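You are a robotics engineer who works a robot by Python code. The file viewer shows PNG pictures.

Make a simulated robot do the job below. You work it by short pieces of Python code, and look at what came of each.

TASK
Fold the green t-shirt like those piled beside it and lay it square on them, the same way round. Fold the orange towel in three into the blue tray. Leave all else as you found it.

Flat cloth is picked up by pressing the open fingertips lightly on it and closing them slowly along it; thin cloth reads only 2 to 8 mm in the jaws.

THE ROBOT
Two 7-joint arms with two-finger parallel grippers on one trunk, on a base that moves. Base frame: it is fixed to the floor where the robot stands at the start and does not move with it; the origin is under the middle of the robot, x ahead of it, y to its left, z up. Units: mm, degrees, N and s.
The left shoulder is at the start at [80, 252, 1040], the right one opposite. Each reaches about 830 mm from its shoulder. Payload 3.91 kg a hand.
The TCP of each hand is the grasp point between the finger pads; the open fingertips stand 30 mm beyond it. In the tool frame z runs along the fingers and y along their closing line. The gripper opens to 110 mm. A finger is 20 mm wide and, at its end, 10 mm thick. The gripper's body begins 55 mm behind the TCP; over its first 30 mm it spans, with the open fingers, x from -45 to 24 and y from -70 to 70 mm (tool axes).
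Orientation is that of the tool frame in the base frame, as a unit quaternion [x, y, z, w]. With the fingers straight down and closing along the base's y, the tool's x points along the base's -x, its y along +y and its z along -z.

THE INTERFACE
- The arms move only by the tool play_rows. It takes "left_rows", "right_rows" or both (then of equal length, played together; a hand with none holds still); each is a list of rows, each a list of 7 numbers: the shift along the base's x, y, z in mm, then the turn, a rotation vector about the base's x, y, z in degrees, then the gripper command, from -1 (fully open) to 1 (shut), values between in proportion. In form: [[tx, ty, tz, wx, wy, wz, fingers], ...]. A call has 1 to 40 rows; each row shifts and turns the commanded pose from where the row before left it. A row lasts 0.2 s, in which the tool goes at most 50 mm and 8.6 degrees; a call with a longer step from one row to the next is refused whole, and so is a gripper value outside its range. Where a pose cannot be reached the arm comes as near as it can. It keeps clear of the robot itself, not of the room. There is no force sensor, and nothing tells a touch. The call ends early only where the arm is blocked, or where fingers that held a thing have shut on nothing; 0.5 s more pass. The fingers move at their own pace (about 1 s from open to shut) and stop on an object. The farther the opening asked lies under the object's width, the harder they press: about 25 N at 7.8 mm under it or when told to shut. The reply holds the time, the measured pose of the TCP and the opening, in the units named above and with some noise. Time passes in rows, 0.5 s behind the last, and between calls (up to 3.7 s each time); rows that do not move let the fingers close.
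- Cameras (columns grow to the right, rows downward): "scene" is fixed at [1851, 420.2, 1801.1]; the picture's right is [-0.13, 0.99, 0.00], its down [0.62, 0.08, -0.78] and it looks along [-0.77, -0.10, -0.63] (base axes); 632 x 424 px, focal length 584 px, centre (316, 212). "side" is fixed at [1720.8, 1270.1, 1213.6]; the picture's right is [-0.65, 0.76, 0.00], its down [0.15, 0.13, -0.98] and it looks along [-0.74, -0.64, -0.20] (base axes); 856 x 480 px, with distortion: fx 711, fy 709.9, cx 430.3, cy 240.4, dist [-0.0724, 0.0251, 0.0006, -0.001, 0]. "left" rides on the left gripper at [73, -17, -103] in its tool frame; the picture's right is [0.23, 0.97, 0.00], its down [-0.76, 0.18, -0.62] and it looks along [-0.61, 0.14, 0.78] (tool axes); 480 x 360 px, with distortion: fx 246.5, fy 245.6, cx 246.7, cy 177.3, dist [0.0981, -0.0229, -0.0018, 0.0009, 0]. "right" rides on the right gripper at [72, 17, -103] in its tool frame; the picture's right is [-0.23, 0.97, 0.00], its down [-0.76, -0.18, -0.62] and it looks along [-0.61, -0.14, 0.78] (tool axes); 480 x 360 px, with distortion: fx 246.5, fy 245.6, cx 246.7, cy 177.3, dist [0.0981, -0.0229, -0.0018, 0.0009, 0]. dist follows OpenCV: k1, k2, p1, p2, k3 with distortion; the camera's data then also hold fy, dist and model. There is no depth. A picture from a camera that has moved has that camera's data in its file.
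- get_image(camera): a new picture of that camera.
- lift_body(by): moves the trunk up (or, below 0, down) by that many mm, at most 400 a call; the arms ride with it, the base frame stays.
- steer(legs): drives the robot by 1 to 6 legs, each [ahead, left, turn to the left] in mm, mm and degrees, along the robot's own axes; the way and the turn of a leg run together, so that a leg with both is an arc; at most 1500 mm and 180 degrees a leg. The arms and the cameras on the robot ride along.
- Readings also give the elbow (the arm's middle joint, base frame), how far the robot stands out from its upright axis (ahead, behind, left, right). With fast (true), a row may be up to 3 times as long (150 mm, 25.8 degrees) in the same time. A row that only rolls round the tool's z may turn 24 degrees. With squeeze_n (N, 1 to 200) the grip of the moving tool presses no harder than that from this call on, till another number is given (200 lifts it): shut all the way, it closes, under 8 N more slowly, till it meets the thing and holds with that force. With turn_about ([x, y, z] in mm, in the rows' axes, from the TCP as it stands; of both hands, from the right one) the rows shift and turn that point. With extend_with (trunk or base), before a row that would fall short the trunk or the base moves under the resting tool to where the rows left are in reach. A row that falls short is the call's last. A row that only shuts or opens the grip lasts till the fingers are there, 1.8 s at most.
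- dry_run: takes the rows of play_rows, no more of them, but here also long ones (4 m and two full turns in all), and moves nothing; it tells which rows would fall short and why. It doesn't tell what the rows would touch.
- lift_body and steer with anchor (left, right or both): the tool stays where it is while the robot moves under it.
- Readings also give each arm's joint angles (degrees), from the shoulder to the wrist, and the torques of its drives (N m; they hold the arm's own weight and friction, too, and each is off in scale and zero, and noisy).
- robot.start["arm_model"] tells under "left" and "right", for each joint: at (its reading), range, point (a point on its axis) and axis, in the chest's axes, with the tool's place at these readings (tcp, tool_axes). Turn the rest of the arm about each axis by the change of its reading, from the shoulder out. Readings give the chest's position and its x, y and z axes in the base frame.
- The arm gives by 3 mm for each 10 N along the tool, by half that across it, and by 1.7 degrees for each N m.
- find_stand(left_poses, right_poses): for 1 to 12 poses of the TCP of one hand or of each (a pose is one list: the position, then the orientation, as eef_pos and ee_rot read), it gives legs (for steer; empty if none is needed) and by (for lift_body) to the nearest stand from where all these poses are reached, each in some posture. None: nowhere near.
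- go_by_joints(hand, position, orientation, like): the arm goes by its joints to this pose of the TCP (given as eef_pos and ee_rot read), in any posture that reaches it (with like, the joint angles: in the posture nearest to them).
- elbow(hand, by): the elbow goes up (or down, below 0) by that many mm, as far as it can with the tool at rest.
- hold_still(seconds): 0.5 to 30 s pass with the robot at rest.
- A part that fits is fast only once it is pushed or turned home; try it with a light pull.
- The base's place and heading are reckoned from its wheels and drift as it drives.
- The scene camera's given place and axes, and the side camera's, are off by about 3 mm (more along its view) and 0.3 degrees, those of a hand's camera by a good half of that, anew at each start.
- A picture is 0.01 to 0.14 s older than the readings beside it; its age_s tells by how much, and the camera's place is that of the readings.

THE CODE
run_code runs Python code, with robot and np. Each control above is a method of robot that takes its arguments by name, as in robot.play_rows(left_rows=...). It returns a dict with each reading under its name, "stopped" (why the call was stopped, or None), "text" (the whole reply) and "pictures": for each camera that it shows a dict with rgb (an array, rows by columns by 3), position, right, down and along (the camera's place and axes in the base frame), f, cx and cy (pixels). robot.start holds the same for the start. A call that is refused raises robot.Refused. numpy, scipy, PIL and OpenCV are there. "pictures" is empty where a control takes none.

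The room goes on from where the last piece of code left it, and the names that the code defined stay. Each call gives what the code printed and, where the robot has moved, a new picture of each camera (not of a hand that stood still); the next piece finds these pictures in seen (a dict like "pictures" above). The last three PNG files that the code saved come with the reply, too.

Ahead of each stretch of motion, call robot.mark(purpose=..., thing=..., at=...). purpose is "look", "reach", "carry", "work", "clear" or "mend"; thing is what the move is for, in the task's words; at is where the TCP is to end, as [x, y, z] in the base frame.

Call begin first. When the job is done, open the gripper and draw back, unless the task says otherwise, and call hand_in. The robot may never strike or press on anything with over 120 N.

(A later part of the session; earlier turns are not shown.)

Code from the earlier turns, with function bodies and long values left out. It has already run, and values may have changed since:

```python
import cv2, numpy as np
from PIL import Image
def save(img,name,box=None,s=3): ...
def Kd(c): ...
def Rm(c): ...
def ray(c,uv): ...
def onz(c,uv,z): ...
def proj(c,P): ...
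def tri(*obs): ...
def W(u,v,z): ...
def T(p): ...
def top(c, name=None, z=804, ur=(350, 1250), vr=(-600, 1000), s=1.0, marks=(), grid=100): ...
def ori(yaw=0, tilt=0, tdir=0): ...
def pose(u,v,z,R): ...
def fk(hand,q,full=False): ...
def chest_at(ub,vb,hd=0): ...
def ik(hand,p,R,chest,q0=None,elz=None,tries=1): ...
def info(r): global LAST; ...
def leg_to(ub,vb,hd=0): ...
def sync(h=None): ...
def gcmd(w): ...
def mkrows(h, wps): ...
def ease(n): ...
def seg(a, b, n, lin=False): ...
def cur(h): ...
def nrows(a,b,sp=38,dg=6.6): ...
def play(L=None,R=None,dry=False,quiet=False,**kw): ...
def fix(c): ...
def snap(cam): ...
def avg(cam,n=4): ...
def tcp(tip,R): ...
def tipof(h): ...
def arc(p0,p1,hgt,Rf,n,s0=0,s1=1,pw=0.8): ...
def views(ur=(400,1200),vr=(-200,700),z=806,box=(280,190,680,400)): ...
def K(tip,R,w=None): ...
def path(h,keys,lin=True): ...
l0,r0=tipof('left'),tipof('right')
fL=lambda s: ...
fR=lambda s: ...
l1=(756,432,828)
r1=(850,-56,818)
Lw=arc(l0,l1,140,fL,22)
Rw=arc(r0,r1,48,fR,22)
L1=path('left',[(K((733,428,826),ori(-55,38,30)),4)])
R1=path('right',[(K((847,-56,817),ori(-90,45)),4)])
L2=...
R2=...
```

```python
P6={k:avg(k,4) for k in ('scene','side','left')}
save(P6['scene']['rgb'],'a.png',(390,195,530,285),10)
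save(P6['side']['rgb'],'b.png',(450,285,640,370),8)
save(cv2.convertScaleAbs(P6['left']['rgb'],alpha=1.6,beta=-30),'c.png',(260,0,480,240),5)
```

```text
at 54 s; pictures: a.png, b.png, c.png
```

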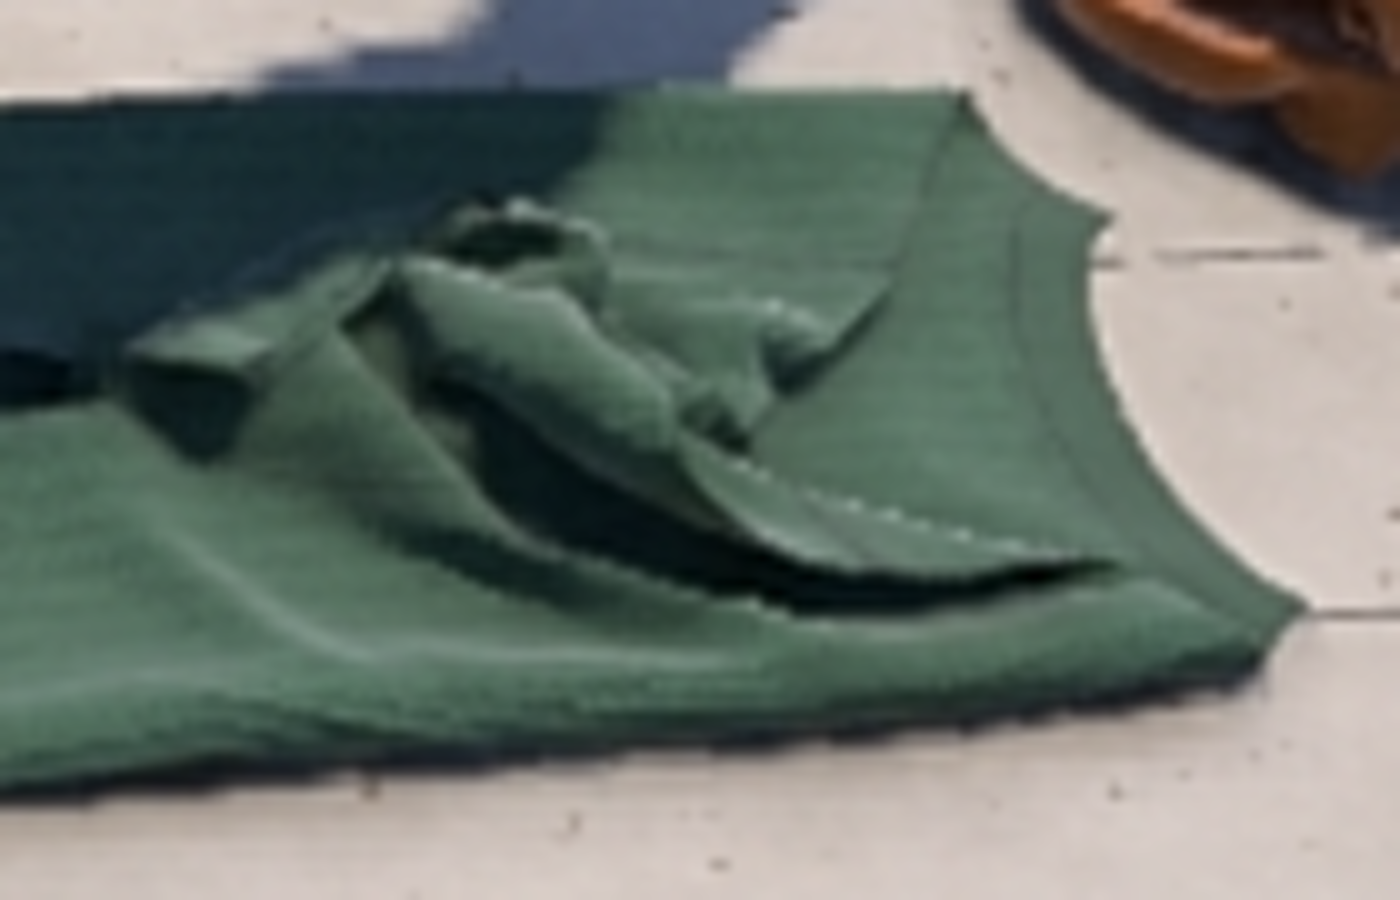

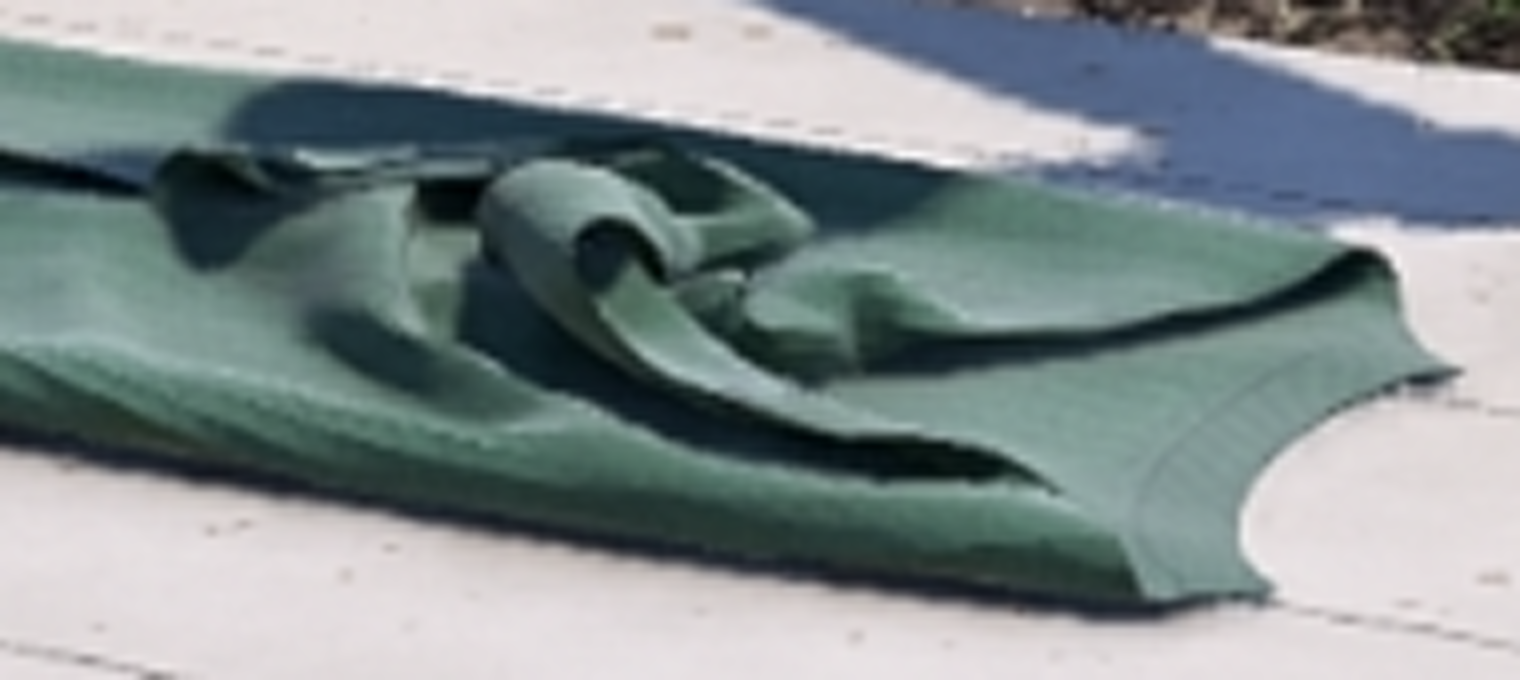

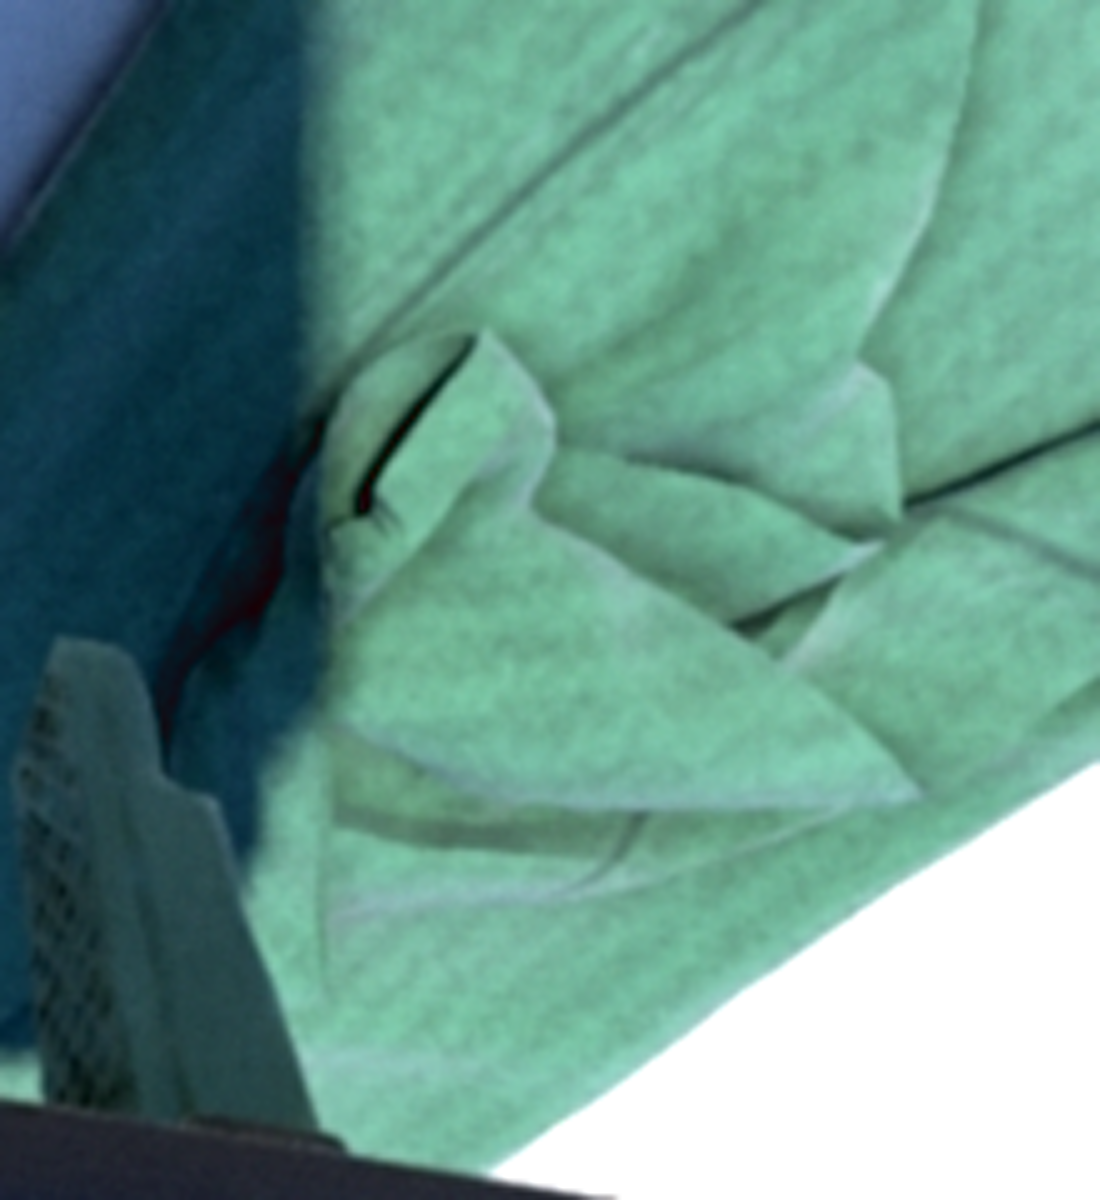

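```python
s6,d6,l6=fix(P6['scene']),fix(P6['side']),P6['left']
def tt(*o):
    x=tri(*o);return T(x[0]).round(1),[a.tolist() for a in x[1]]
print('tip',tt((l6,(357,66.4)),(s6,(441.5,215.5)),(d6,(535,303.8))))
print('tip',tt((l6,(357,66.4)),(s6,(450.5,219.5)),(d6,(551.3,313.5))))
print('c2',tt((l6,(370.6,84)),(s6,(450.5,219.5)),(d6,(551.3,313.5))))
print('c3',tt((l6,(325.5,87)),(s6,(441.5,215.5)),(d6,(535,303.8))))
print('pleat',tt((l6,(444,160)),(s6,(458,239)),(d6,(522,315))))
print('mouth end',tt((l6,(333,103)),(s6,(433,219))))
top(l6,'a.png',z=825,ur=(620,920),vr=(330,630),s=3.5,grid=25)
```

```text
tip (array([725.6, 460.3, 830. ]), [[-13.1, 23.7], [1.3, -0.8], [7.8, 2.7]])
tip (array([728.5, 479.2, 817.5]), [[3.4, -0.3], [-1.0, -0.9], [0.4, 1.2]])
c2 (array([741. , 478.1, 824.5]), [[2.4, -5.3], [0.2, 0.1], [-2.2, -0.7]])
c3 (array([719.4, 451.6, 827.1]), [[3.9, 6.8], [-2.6, -1.3], [4.5, 2.7]])
pleat (array([840.8, 464.8, 845.4]), [[2.1, 0.1], [-0.8, 0.0], [0.6, 0.3]])
mouth end (array([730. , 440.7, 819.1]), [[-6.5, 4.2], [2.4, 0.3]])
at 54 s; pictures: a.png
```

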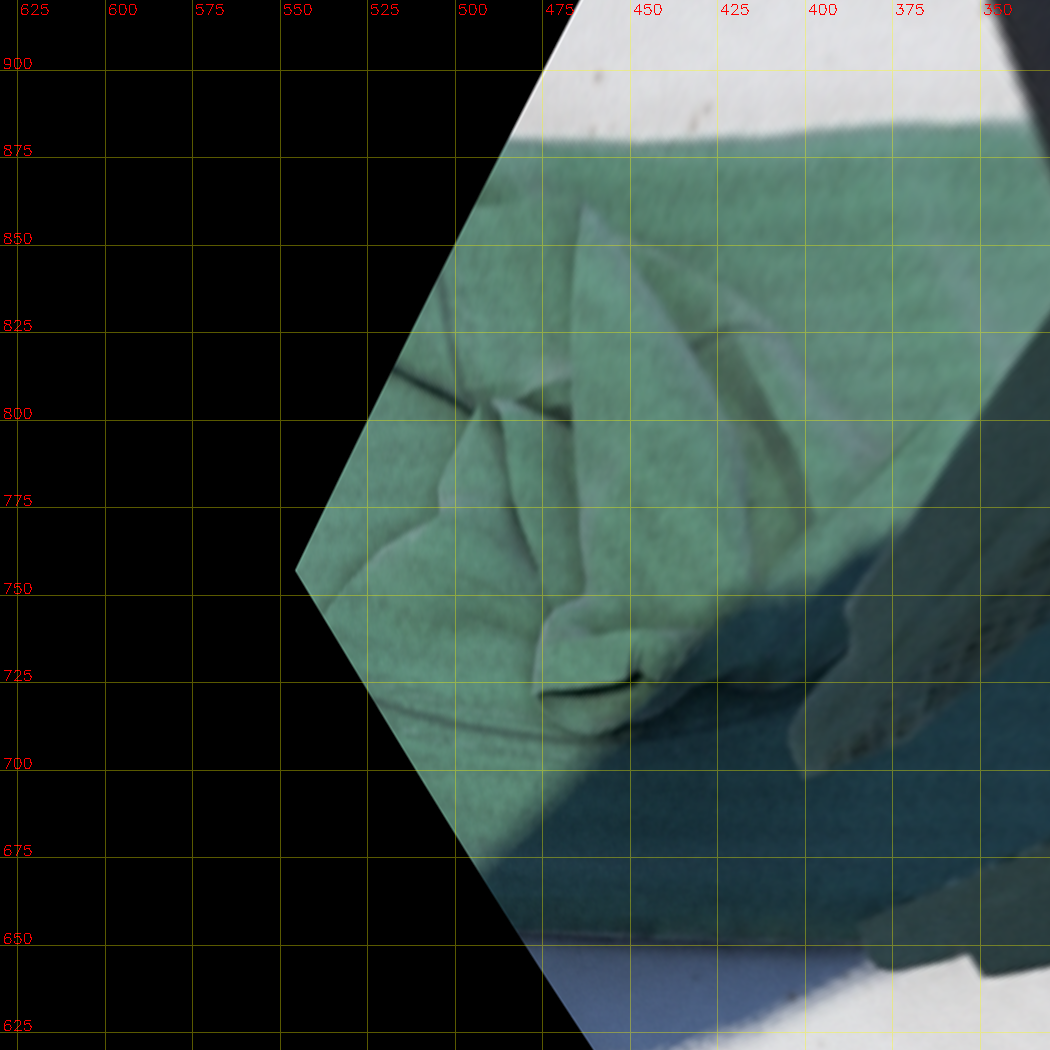

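```python
Lw=path('left',[(K((722,464,850),ori(-90),42),5),(K((722,464,812),ori(-90),42),4)],False)
if play(L=Lw,dry=True):
    robot.mark(purpose='mend',thing='green t-shirt',at=W(*Lw[-1][0]).tolist())
    play(L=Lw,quiet=True)
    save(cv2.convertScaleAbs(snap('left')['rgb'],alpha=1.6,beta=-20),'c.png',(120,30,380,220),5)
```

```text
dry: every row is in reach {'left_rows': (np.float64(23.2), np.float64(5.0), 9)}
  err left [ 0.   0.4 -0.4] 0.2 w 42.0
at 57 s; pictures: scene, left, side, c.png
```

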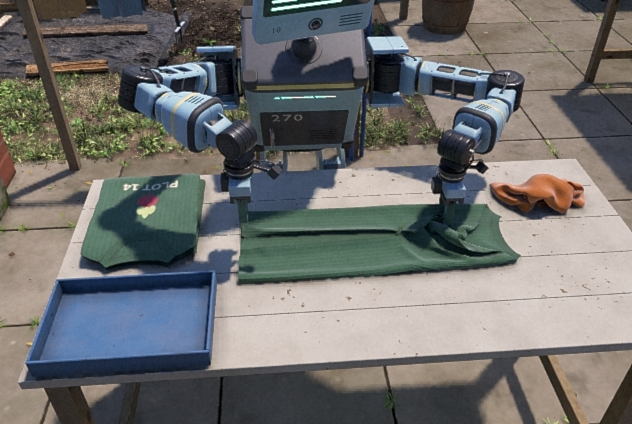

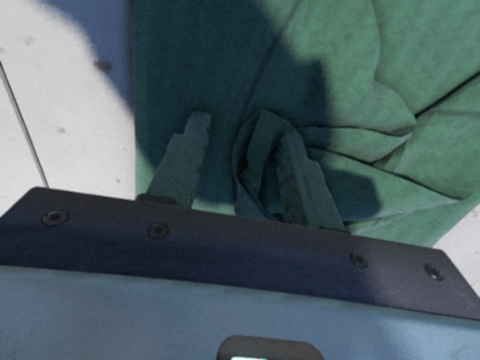

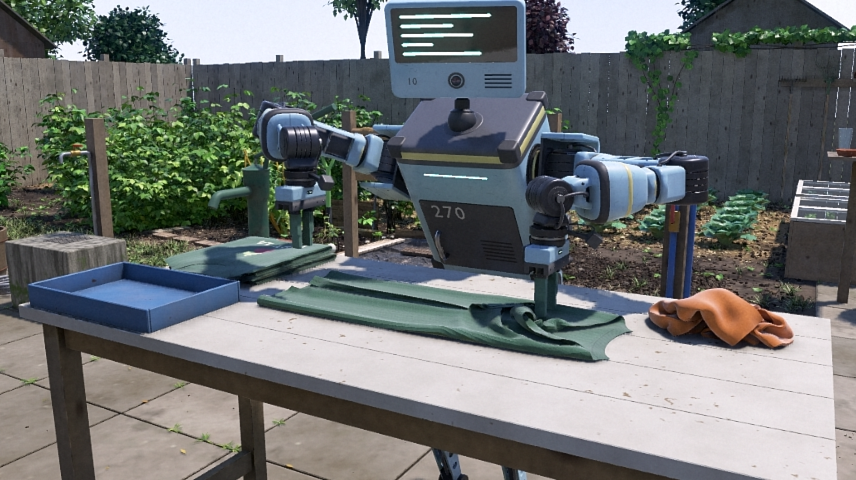

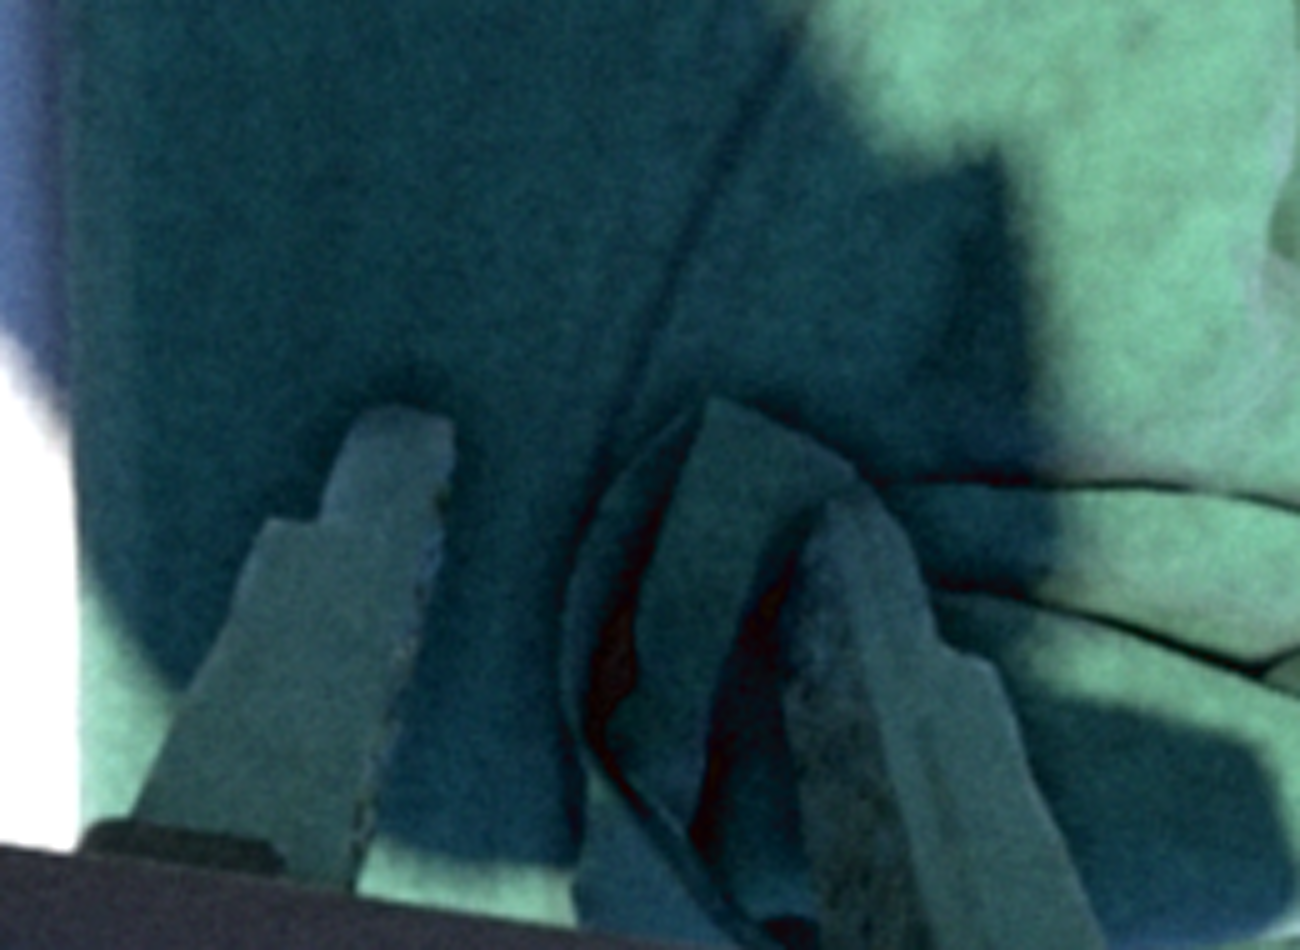

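```python
Lw=path('left',[(K((733,464,810),ori(-90),0),6)]);r=play(L=Lw+[Lw[-1]]*2,quiet=True)
if r['left_gripper_width']>1.5:
    Lw=path('left',[(K((712,480,860),ori(-90,10)),5),(K((676,482,835),ori(-90,25)),5)])
    if play(L=Lw,dry=True): play(L=Lw)
views(vr=(200,700),ur=(550,1000),box=(430,260,660,380))
```

```text
err left [-0.5 -0.1  0.1] 0.2 w 2.5
dry: every row is in reach {'left_rows': (np.float64(11.7), np.float64(3.0), 10)}
stopped: None | base u,v,hd [231.9 112. ] 0.0 | chest [ 300.  112. 1052.] t 61.1
  left [663.3 482.8 862.2] w 2.5 q [128, 88, -96, 137, 70, -72, -38] elb [358.0, 695.0, 1041.0] tq [6.85, 0.05, 6.44, -0.05, -0.71, 0.47, 0.17]
  right [789.7 -55.6 929.9] w 24.4 q [147, 32, -110, 92, -71, 83, -34] elb [594.0, -292.0, 1149.0] tq [19.44, -2.53, 7.29, -2.09, -0.04, 0.0, 0.16]
  err left [-0.   0.8  0. ] 0.4 w 2.5
at 62 s; pictures: scene, left, side, a.png, b.png
```

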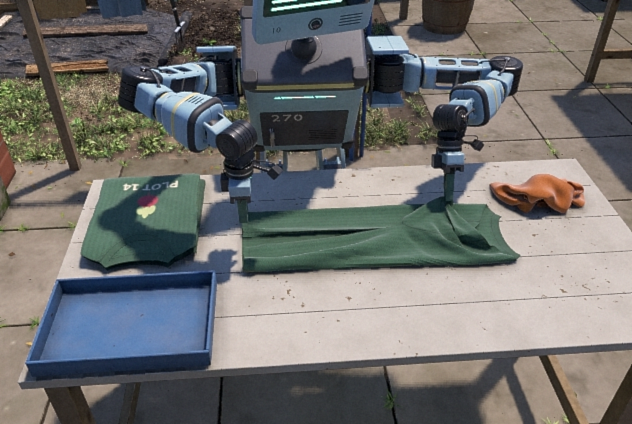

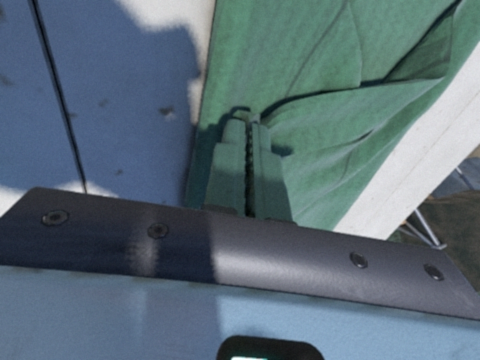

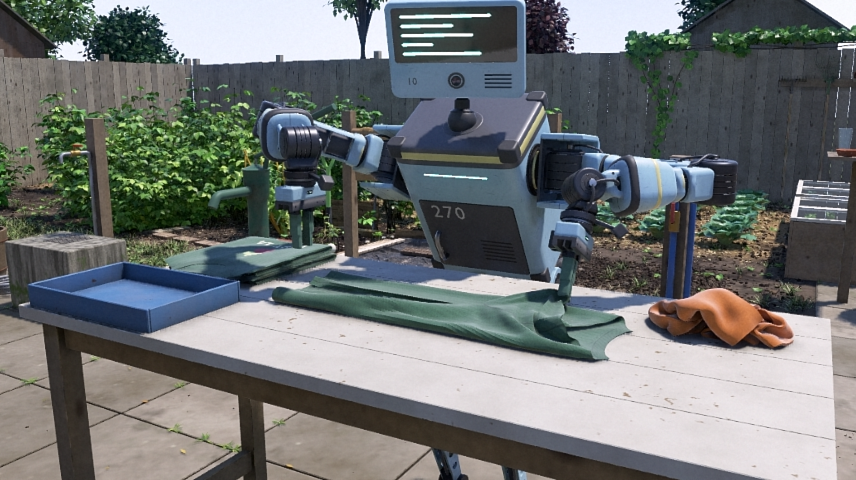

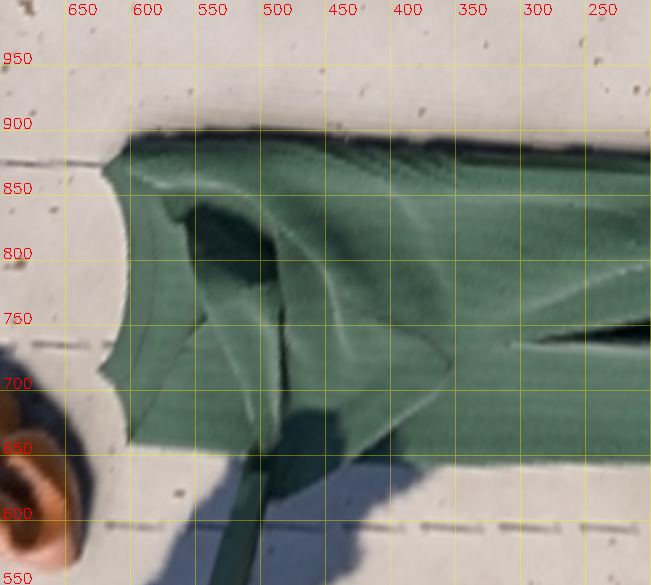

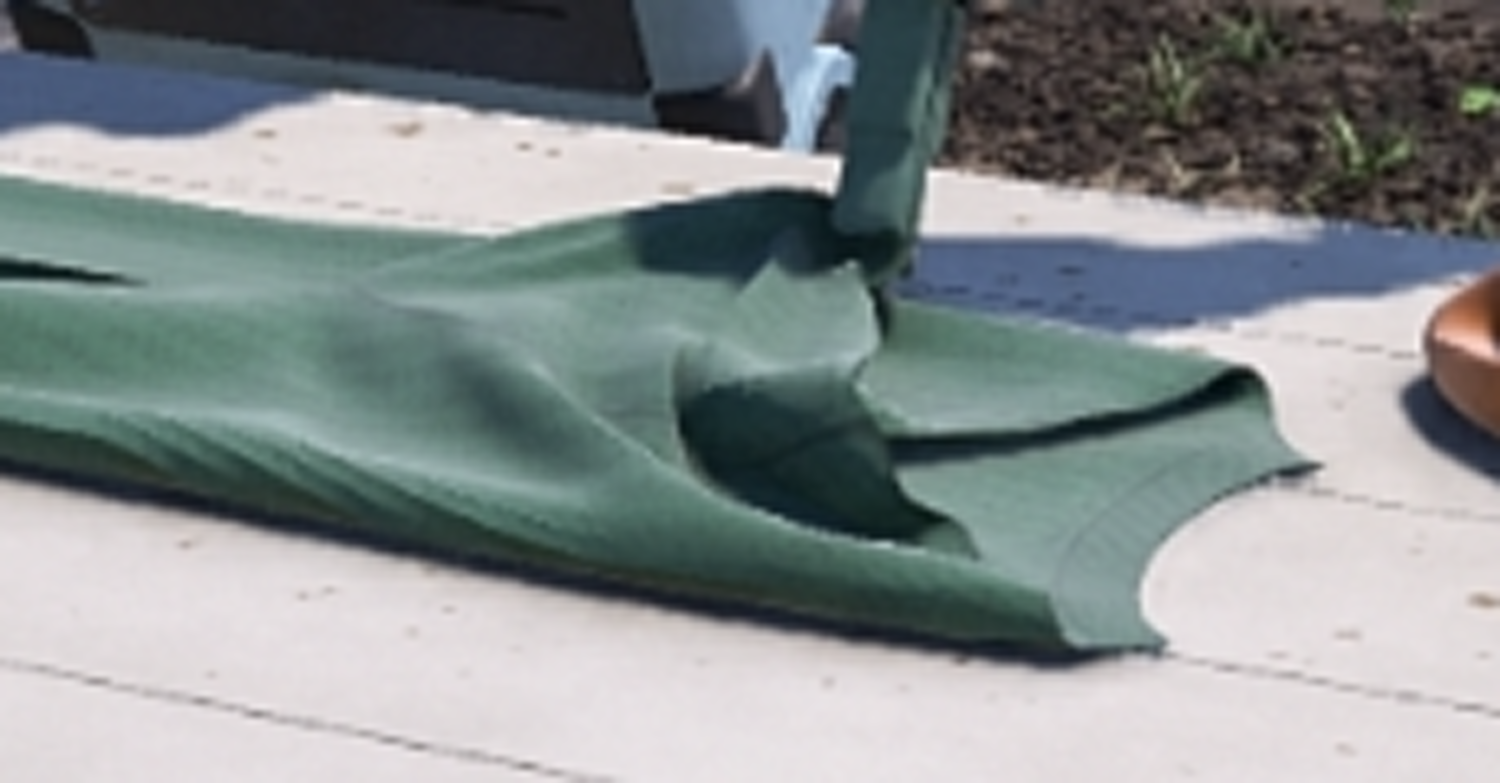

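```python
P7={k:avg(k,3) for k in ('scene','side','right')}
top(fix(P7['scene']),'a.png',z=806,ur=(550,1000),vr=(-150,700),s=1.7,grid=50)
save(P7['side']['rgb'],'b.png',(250,255,450,335),7)
im=top(P7['right'],None,z=808,ur=(620,920),vr=(-130,120),s=4,grid=25);Image.fromarray(cv2.convertScaleAbs(im,alpha=1.3)).save('c.png')
```

```text
at 66 s; pictures: a.png, b.png, c.png
```

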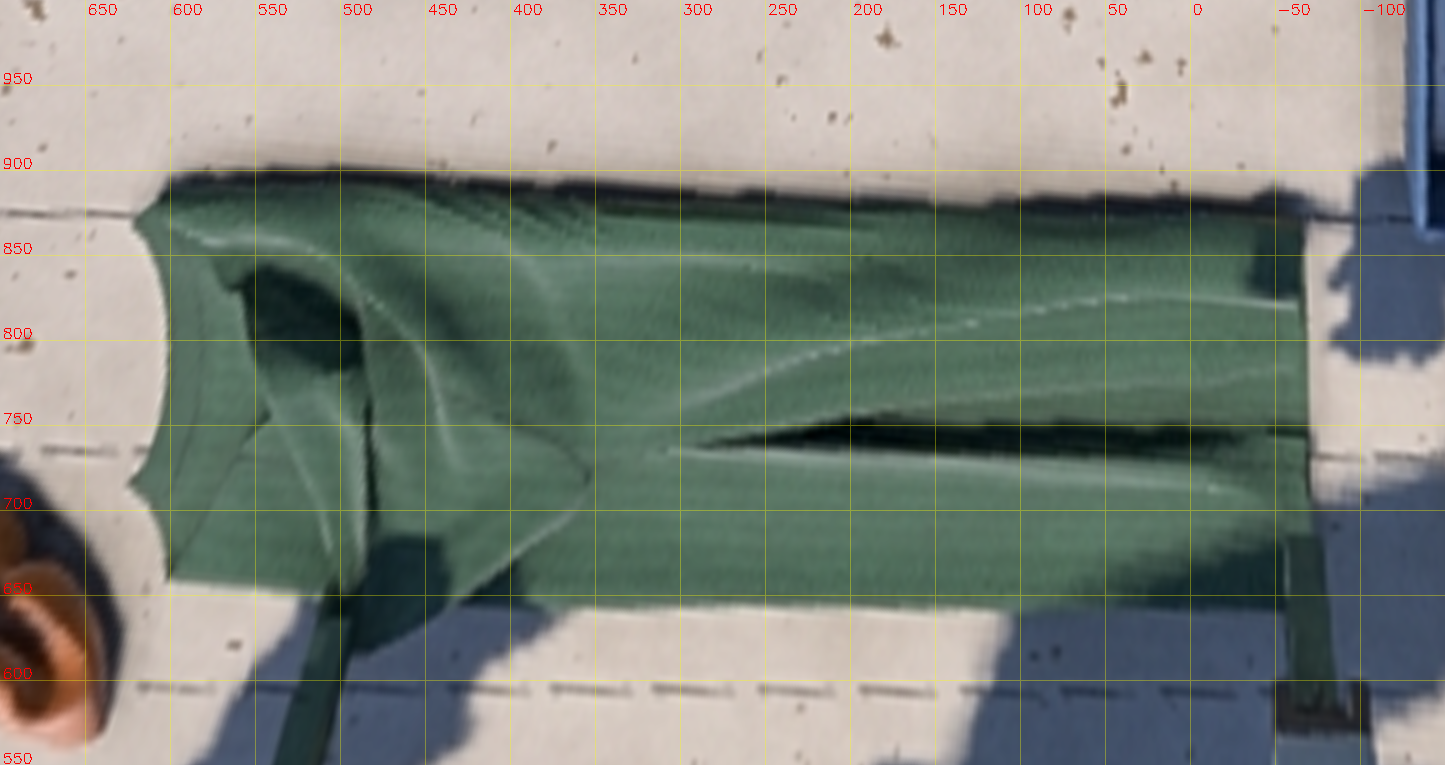

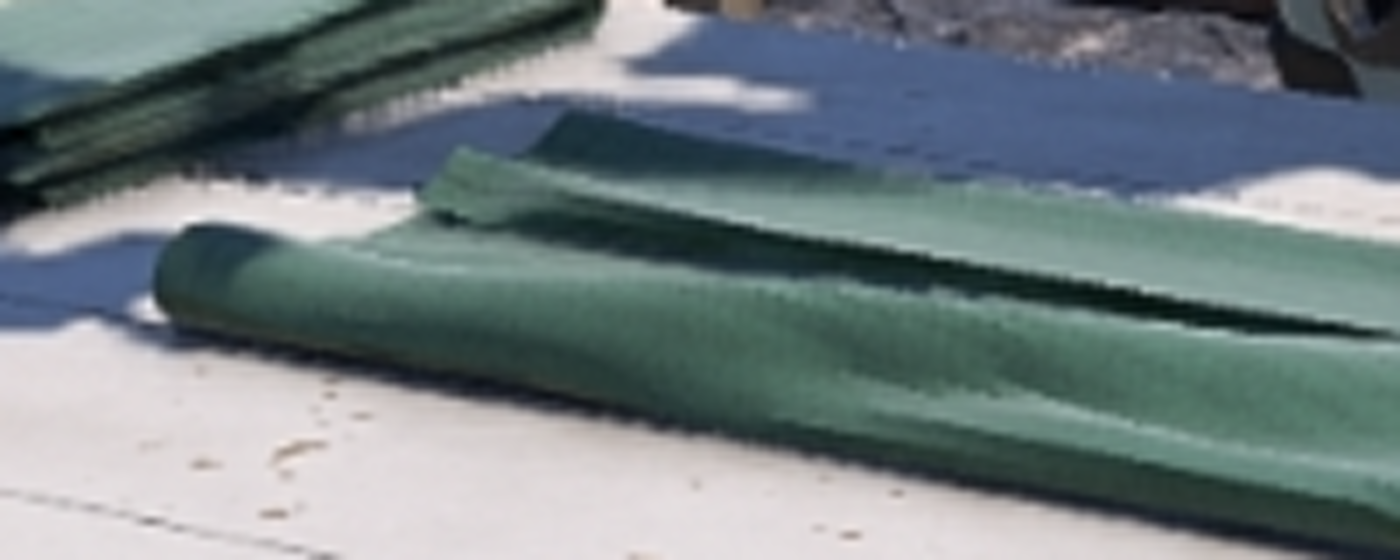

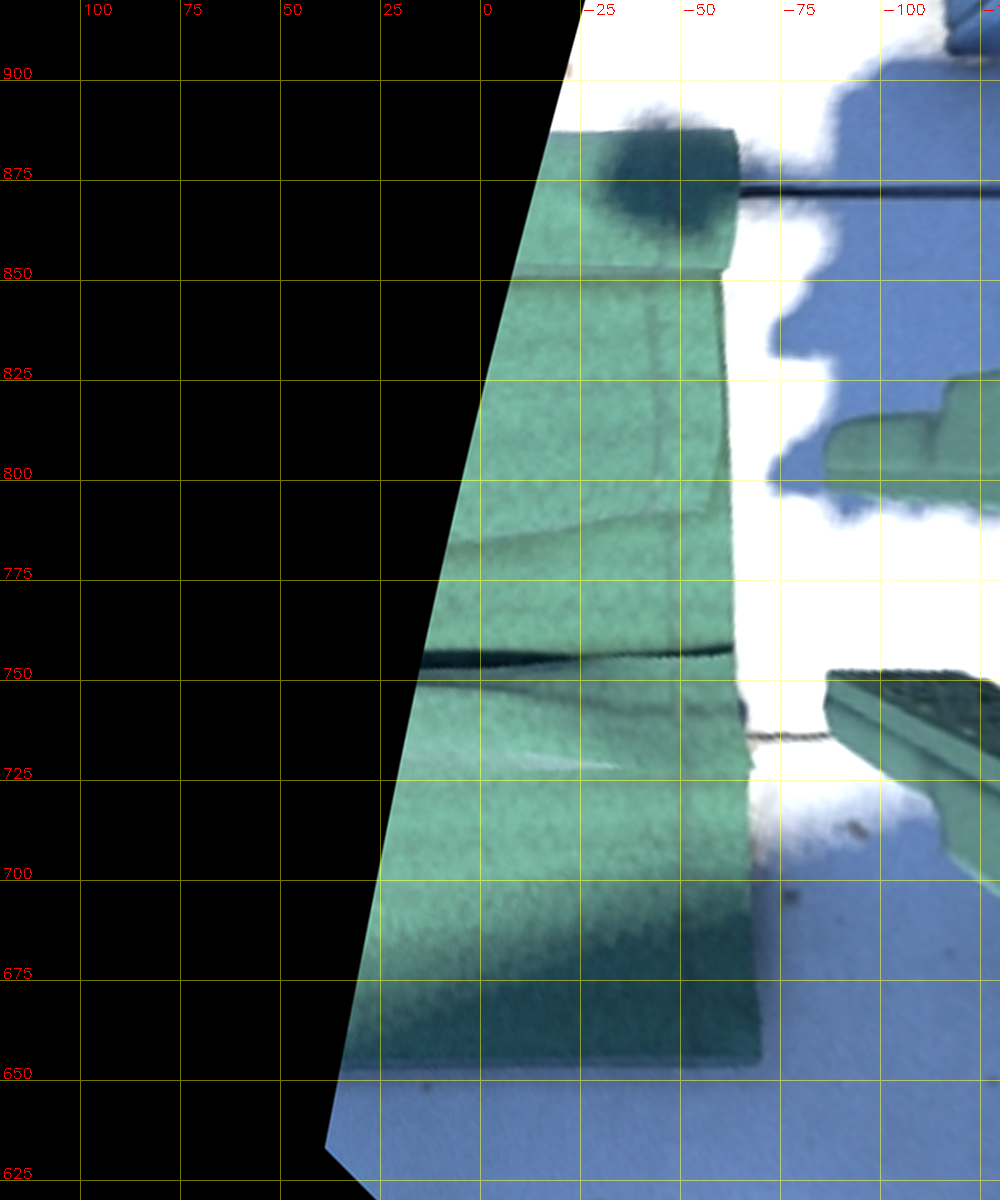

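```python
Lw=path('left',[(K((690,452,835),ori(-90,25)),5),(K((700,440,822),ori(-90,25)),4)])
if play(L=Lw,dry=True): play(L=Lw)
def views2():
    top(fix(avg('scene',3)),'a.png',z=806,ur=(550,1000),vr=(-150,700),s=1.7,grid=50)
    save(avg('side',2)['rgb'],'b.png',(250,250,650,380),3.8)
views2()
```

```text
dry: every row is in reach {'left_rows': (np.float64(6.6), np.float64(0.0), 9)}
stopped: None | base u,v,hd [231.9 112. ] 0.0 | chest [ 300.  112. 1053.] t 72.4
  left [688.1 440.6 848.6] w 2.5 q [128, 78, -100, 135, 66, -73, -29] elb [417.0, 682.0, 1046.0] tq [9.45, -0.48, 6.97, -0.07, -0.71, 0.46, 0.13]
  right [789.7 -55.5 929.9] w 24.4 q [146, 32, -110, 92, -71, 83, -34] elb [594.0, -292.0, 1150.0] tq [19.75, -1.76, 7.5, -1.99, 0.04, -0.04, 0.16]
  err left [ 0.7  0.6 -0.6] 0.2 w 2.5
at 72 s; pictures: scene, left, side, a.png, b.png
```

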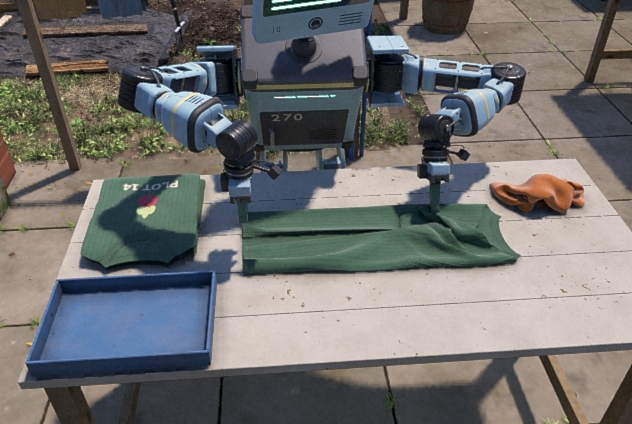

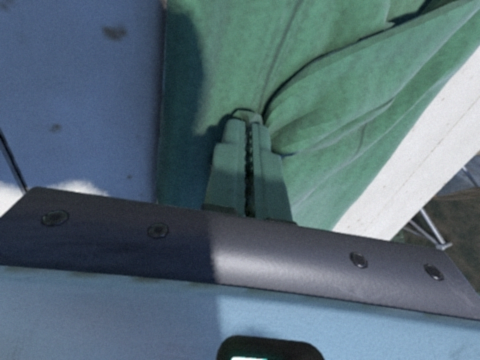

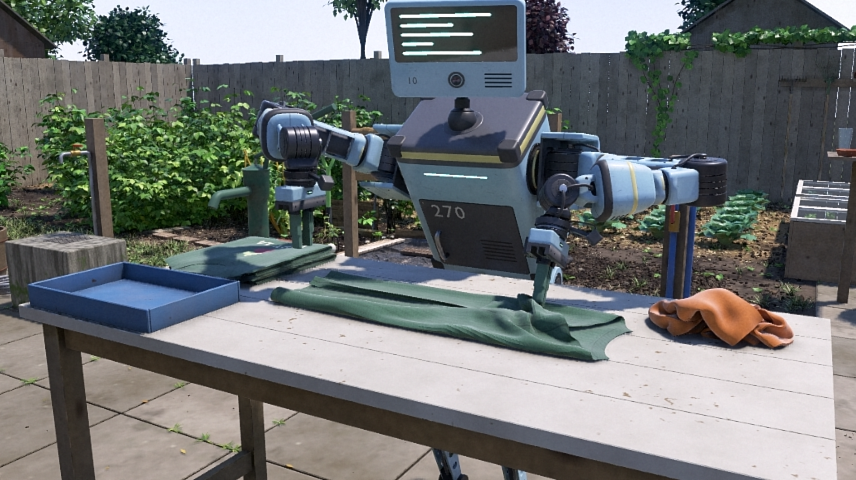

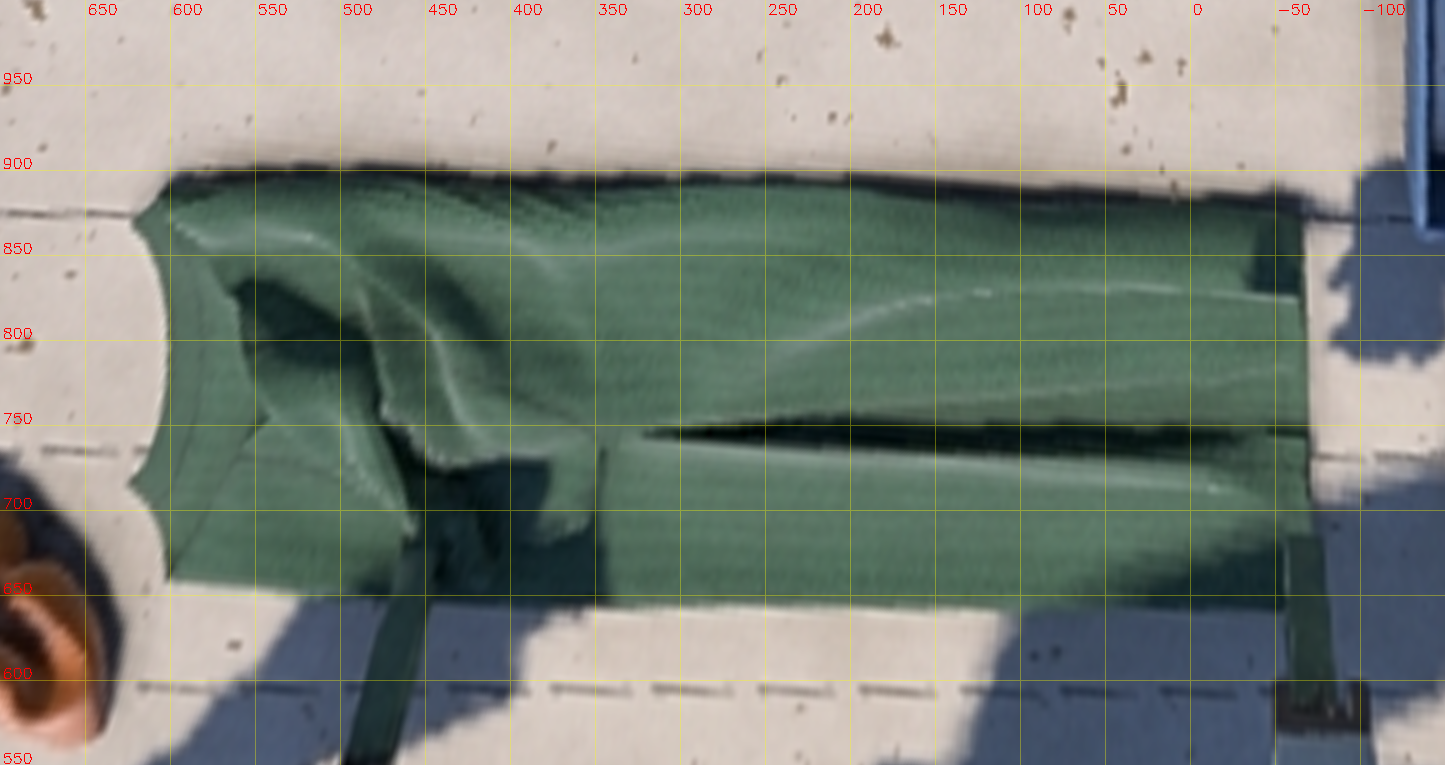

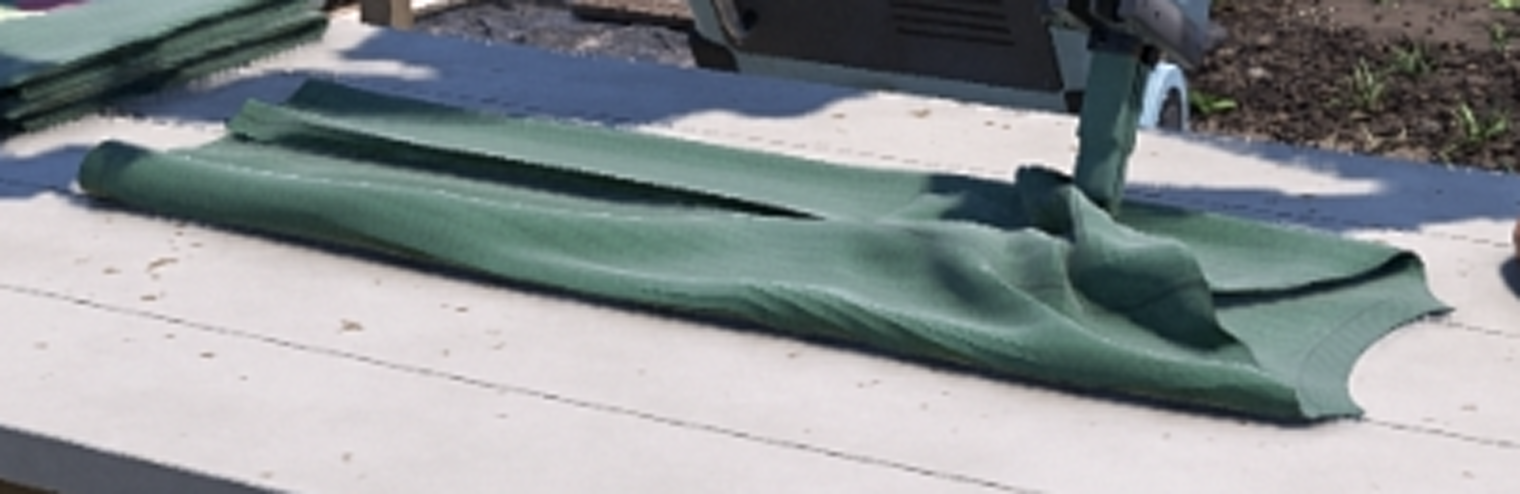

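```python
Rw=path('right',[(K((807,-45,825),ori(-90),40),5),(K((807,-45,805),ori(-90),40),3)],False)
robot.mark(purpose='mend',thing='green t-shirt',at=W(*Rw[-1][0]).tolist())
r=play(R=Rw,quiet=True)
save(snap('right')['rgb'],'c.png',(120,30,380,220),4)
Rw=path('right',[(K((823,-45,805),ori(-90),0),7)]);r=play(R=Rw+[Rw[-1]]*2,quiet=True)
save(snap('side')['rgb'],'b.png',(250,255,450,335),7)
```

```text
err right [ 0.  -0.1  0.2] 0.1 w 40.3
  err right [-0.6  0.1  0.8] 0.1 w 5.0
at 76 s; pictures: scene, right, side, c.png, b.png
```

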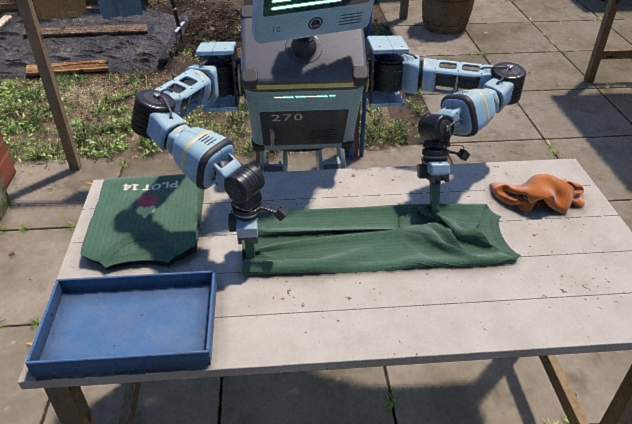

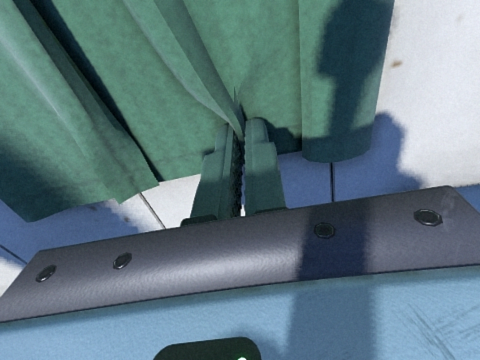

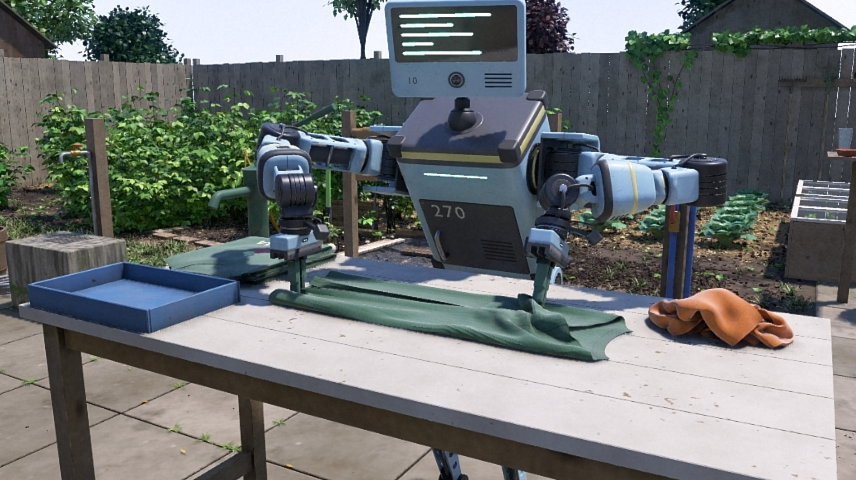

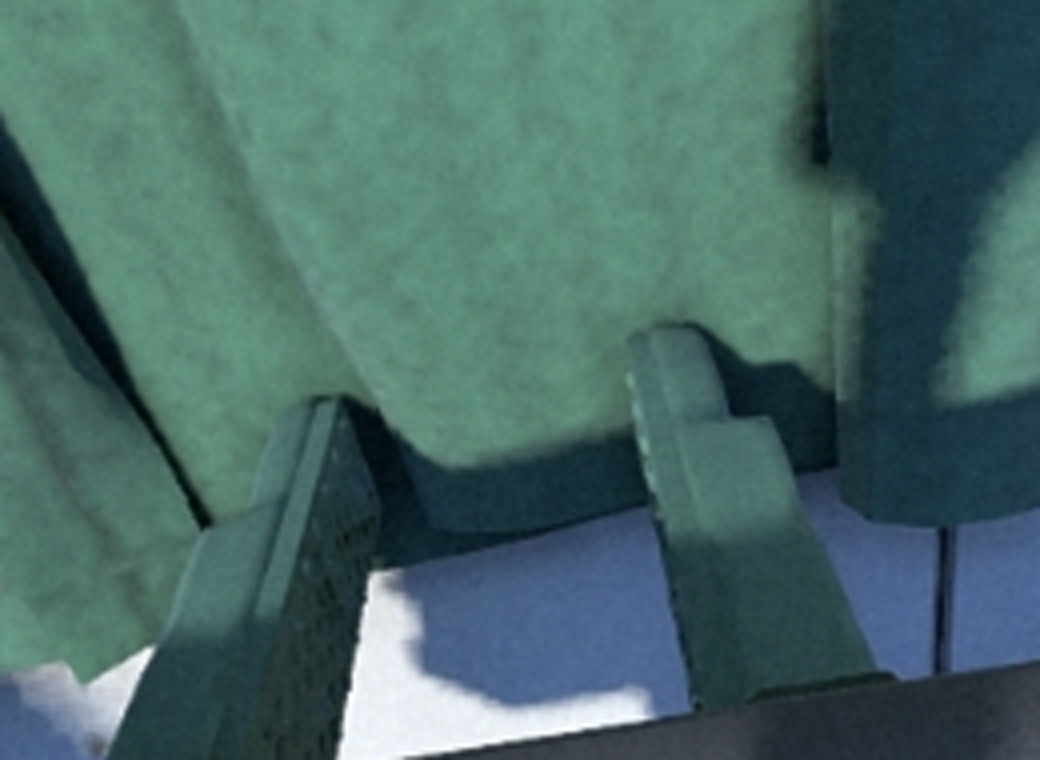

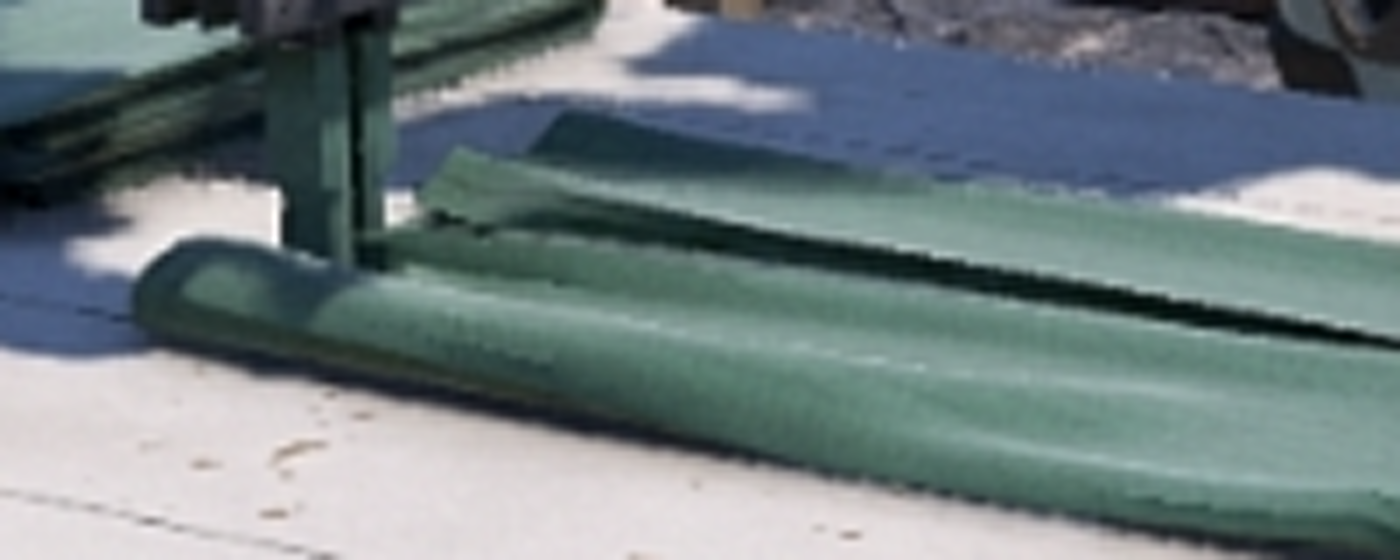

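```python
l0,r0=tipof('left'),tipof('right')
fL=lambda s:ori(-90,25+17*s);fR=lambda s:ori(-90,25*s)
def arc2(p0,p1,hgt,Rf,n):
    out=[]
    for s in np.linspace(0,1,n+1)[1:]:
        k=(1-np.cos(np.pi*s))/2*0.5+0.5*s
        p=np.array(p0,float)*(1-k)+np.array(p1,float)*k; p[2]+=hgt*np.sin(np.pi*s)
        R=Rf(s); out.append((tcp(p,R),R,None))
    return out
Lw=arc2(l0,(1078,452,905),125,fL,18);Rw=arc2(r0,(972,-47,850),42,fR,18)
if play(Lw,Rw,dry=True):
    robot.mark(purpose='mend',thing='green t-shirt',at=W(*Lw[-1][0]).tolist())
    play(Lw,Rw);views()
```

```text
dry: every row is in reach {'left_rows': (np.float64(29.6), np.float64(0.9), 18), 'right_rows': (np.float64(11.2), np.float64(1.4), 18)}
stopped: None | base u,v,hd [231.8 112. ] 0.0 | chest [ 300.  112. 1054.] t 80.5
  left [1057.6  452.6  926.7] w 2.5 q [126, 28, -89, 41, 79, -52, -73] elb [625.0, 494.0, 1054.0] tq [22.5, 0.81, 5.54, 0.12, -0.52, 0.76, 0.11]
  right [958.8 -47.  877.2] w 3.4 q [136, 19, -114, 65, -89, 60, -42] elb [633.0, -226.0, 1103.0] tq [23.05, -1.75, 6.25, -2.48, -0.44, -0.37, 0.23]
  err left [-0.3  0.6 -0.6] 0.3 w 2.5
  err right [-0.5  0.   0. ] 0.2 w 3.4
at 81 s; pictures: scene, right, left, side, a.png, b.png
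```

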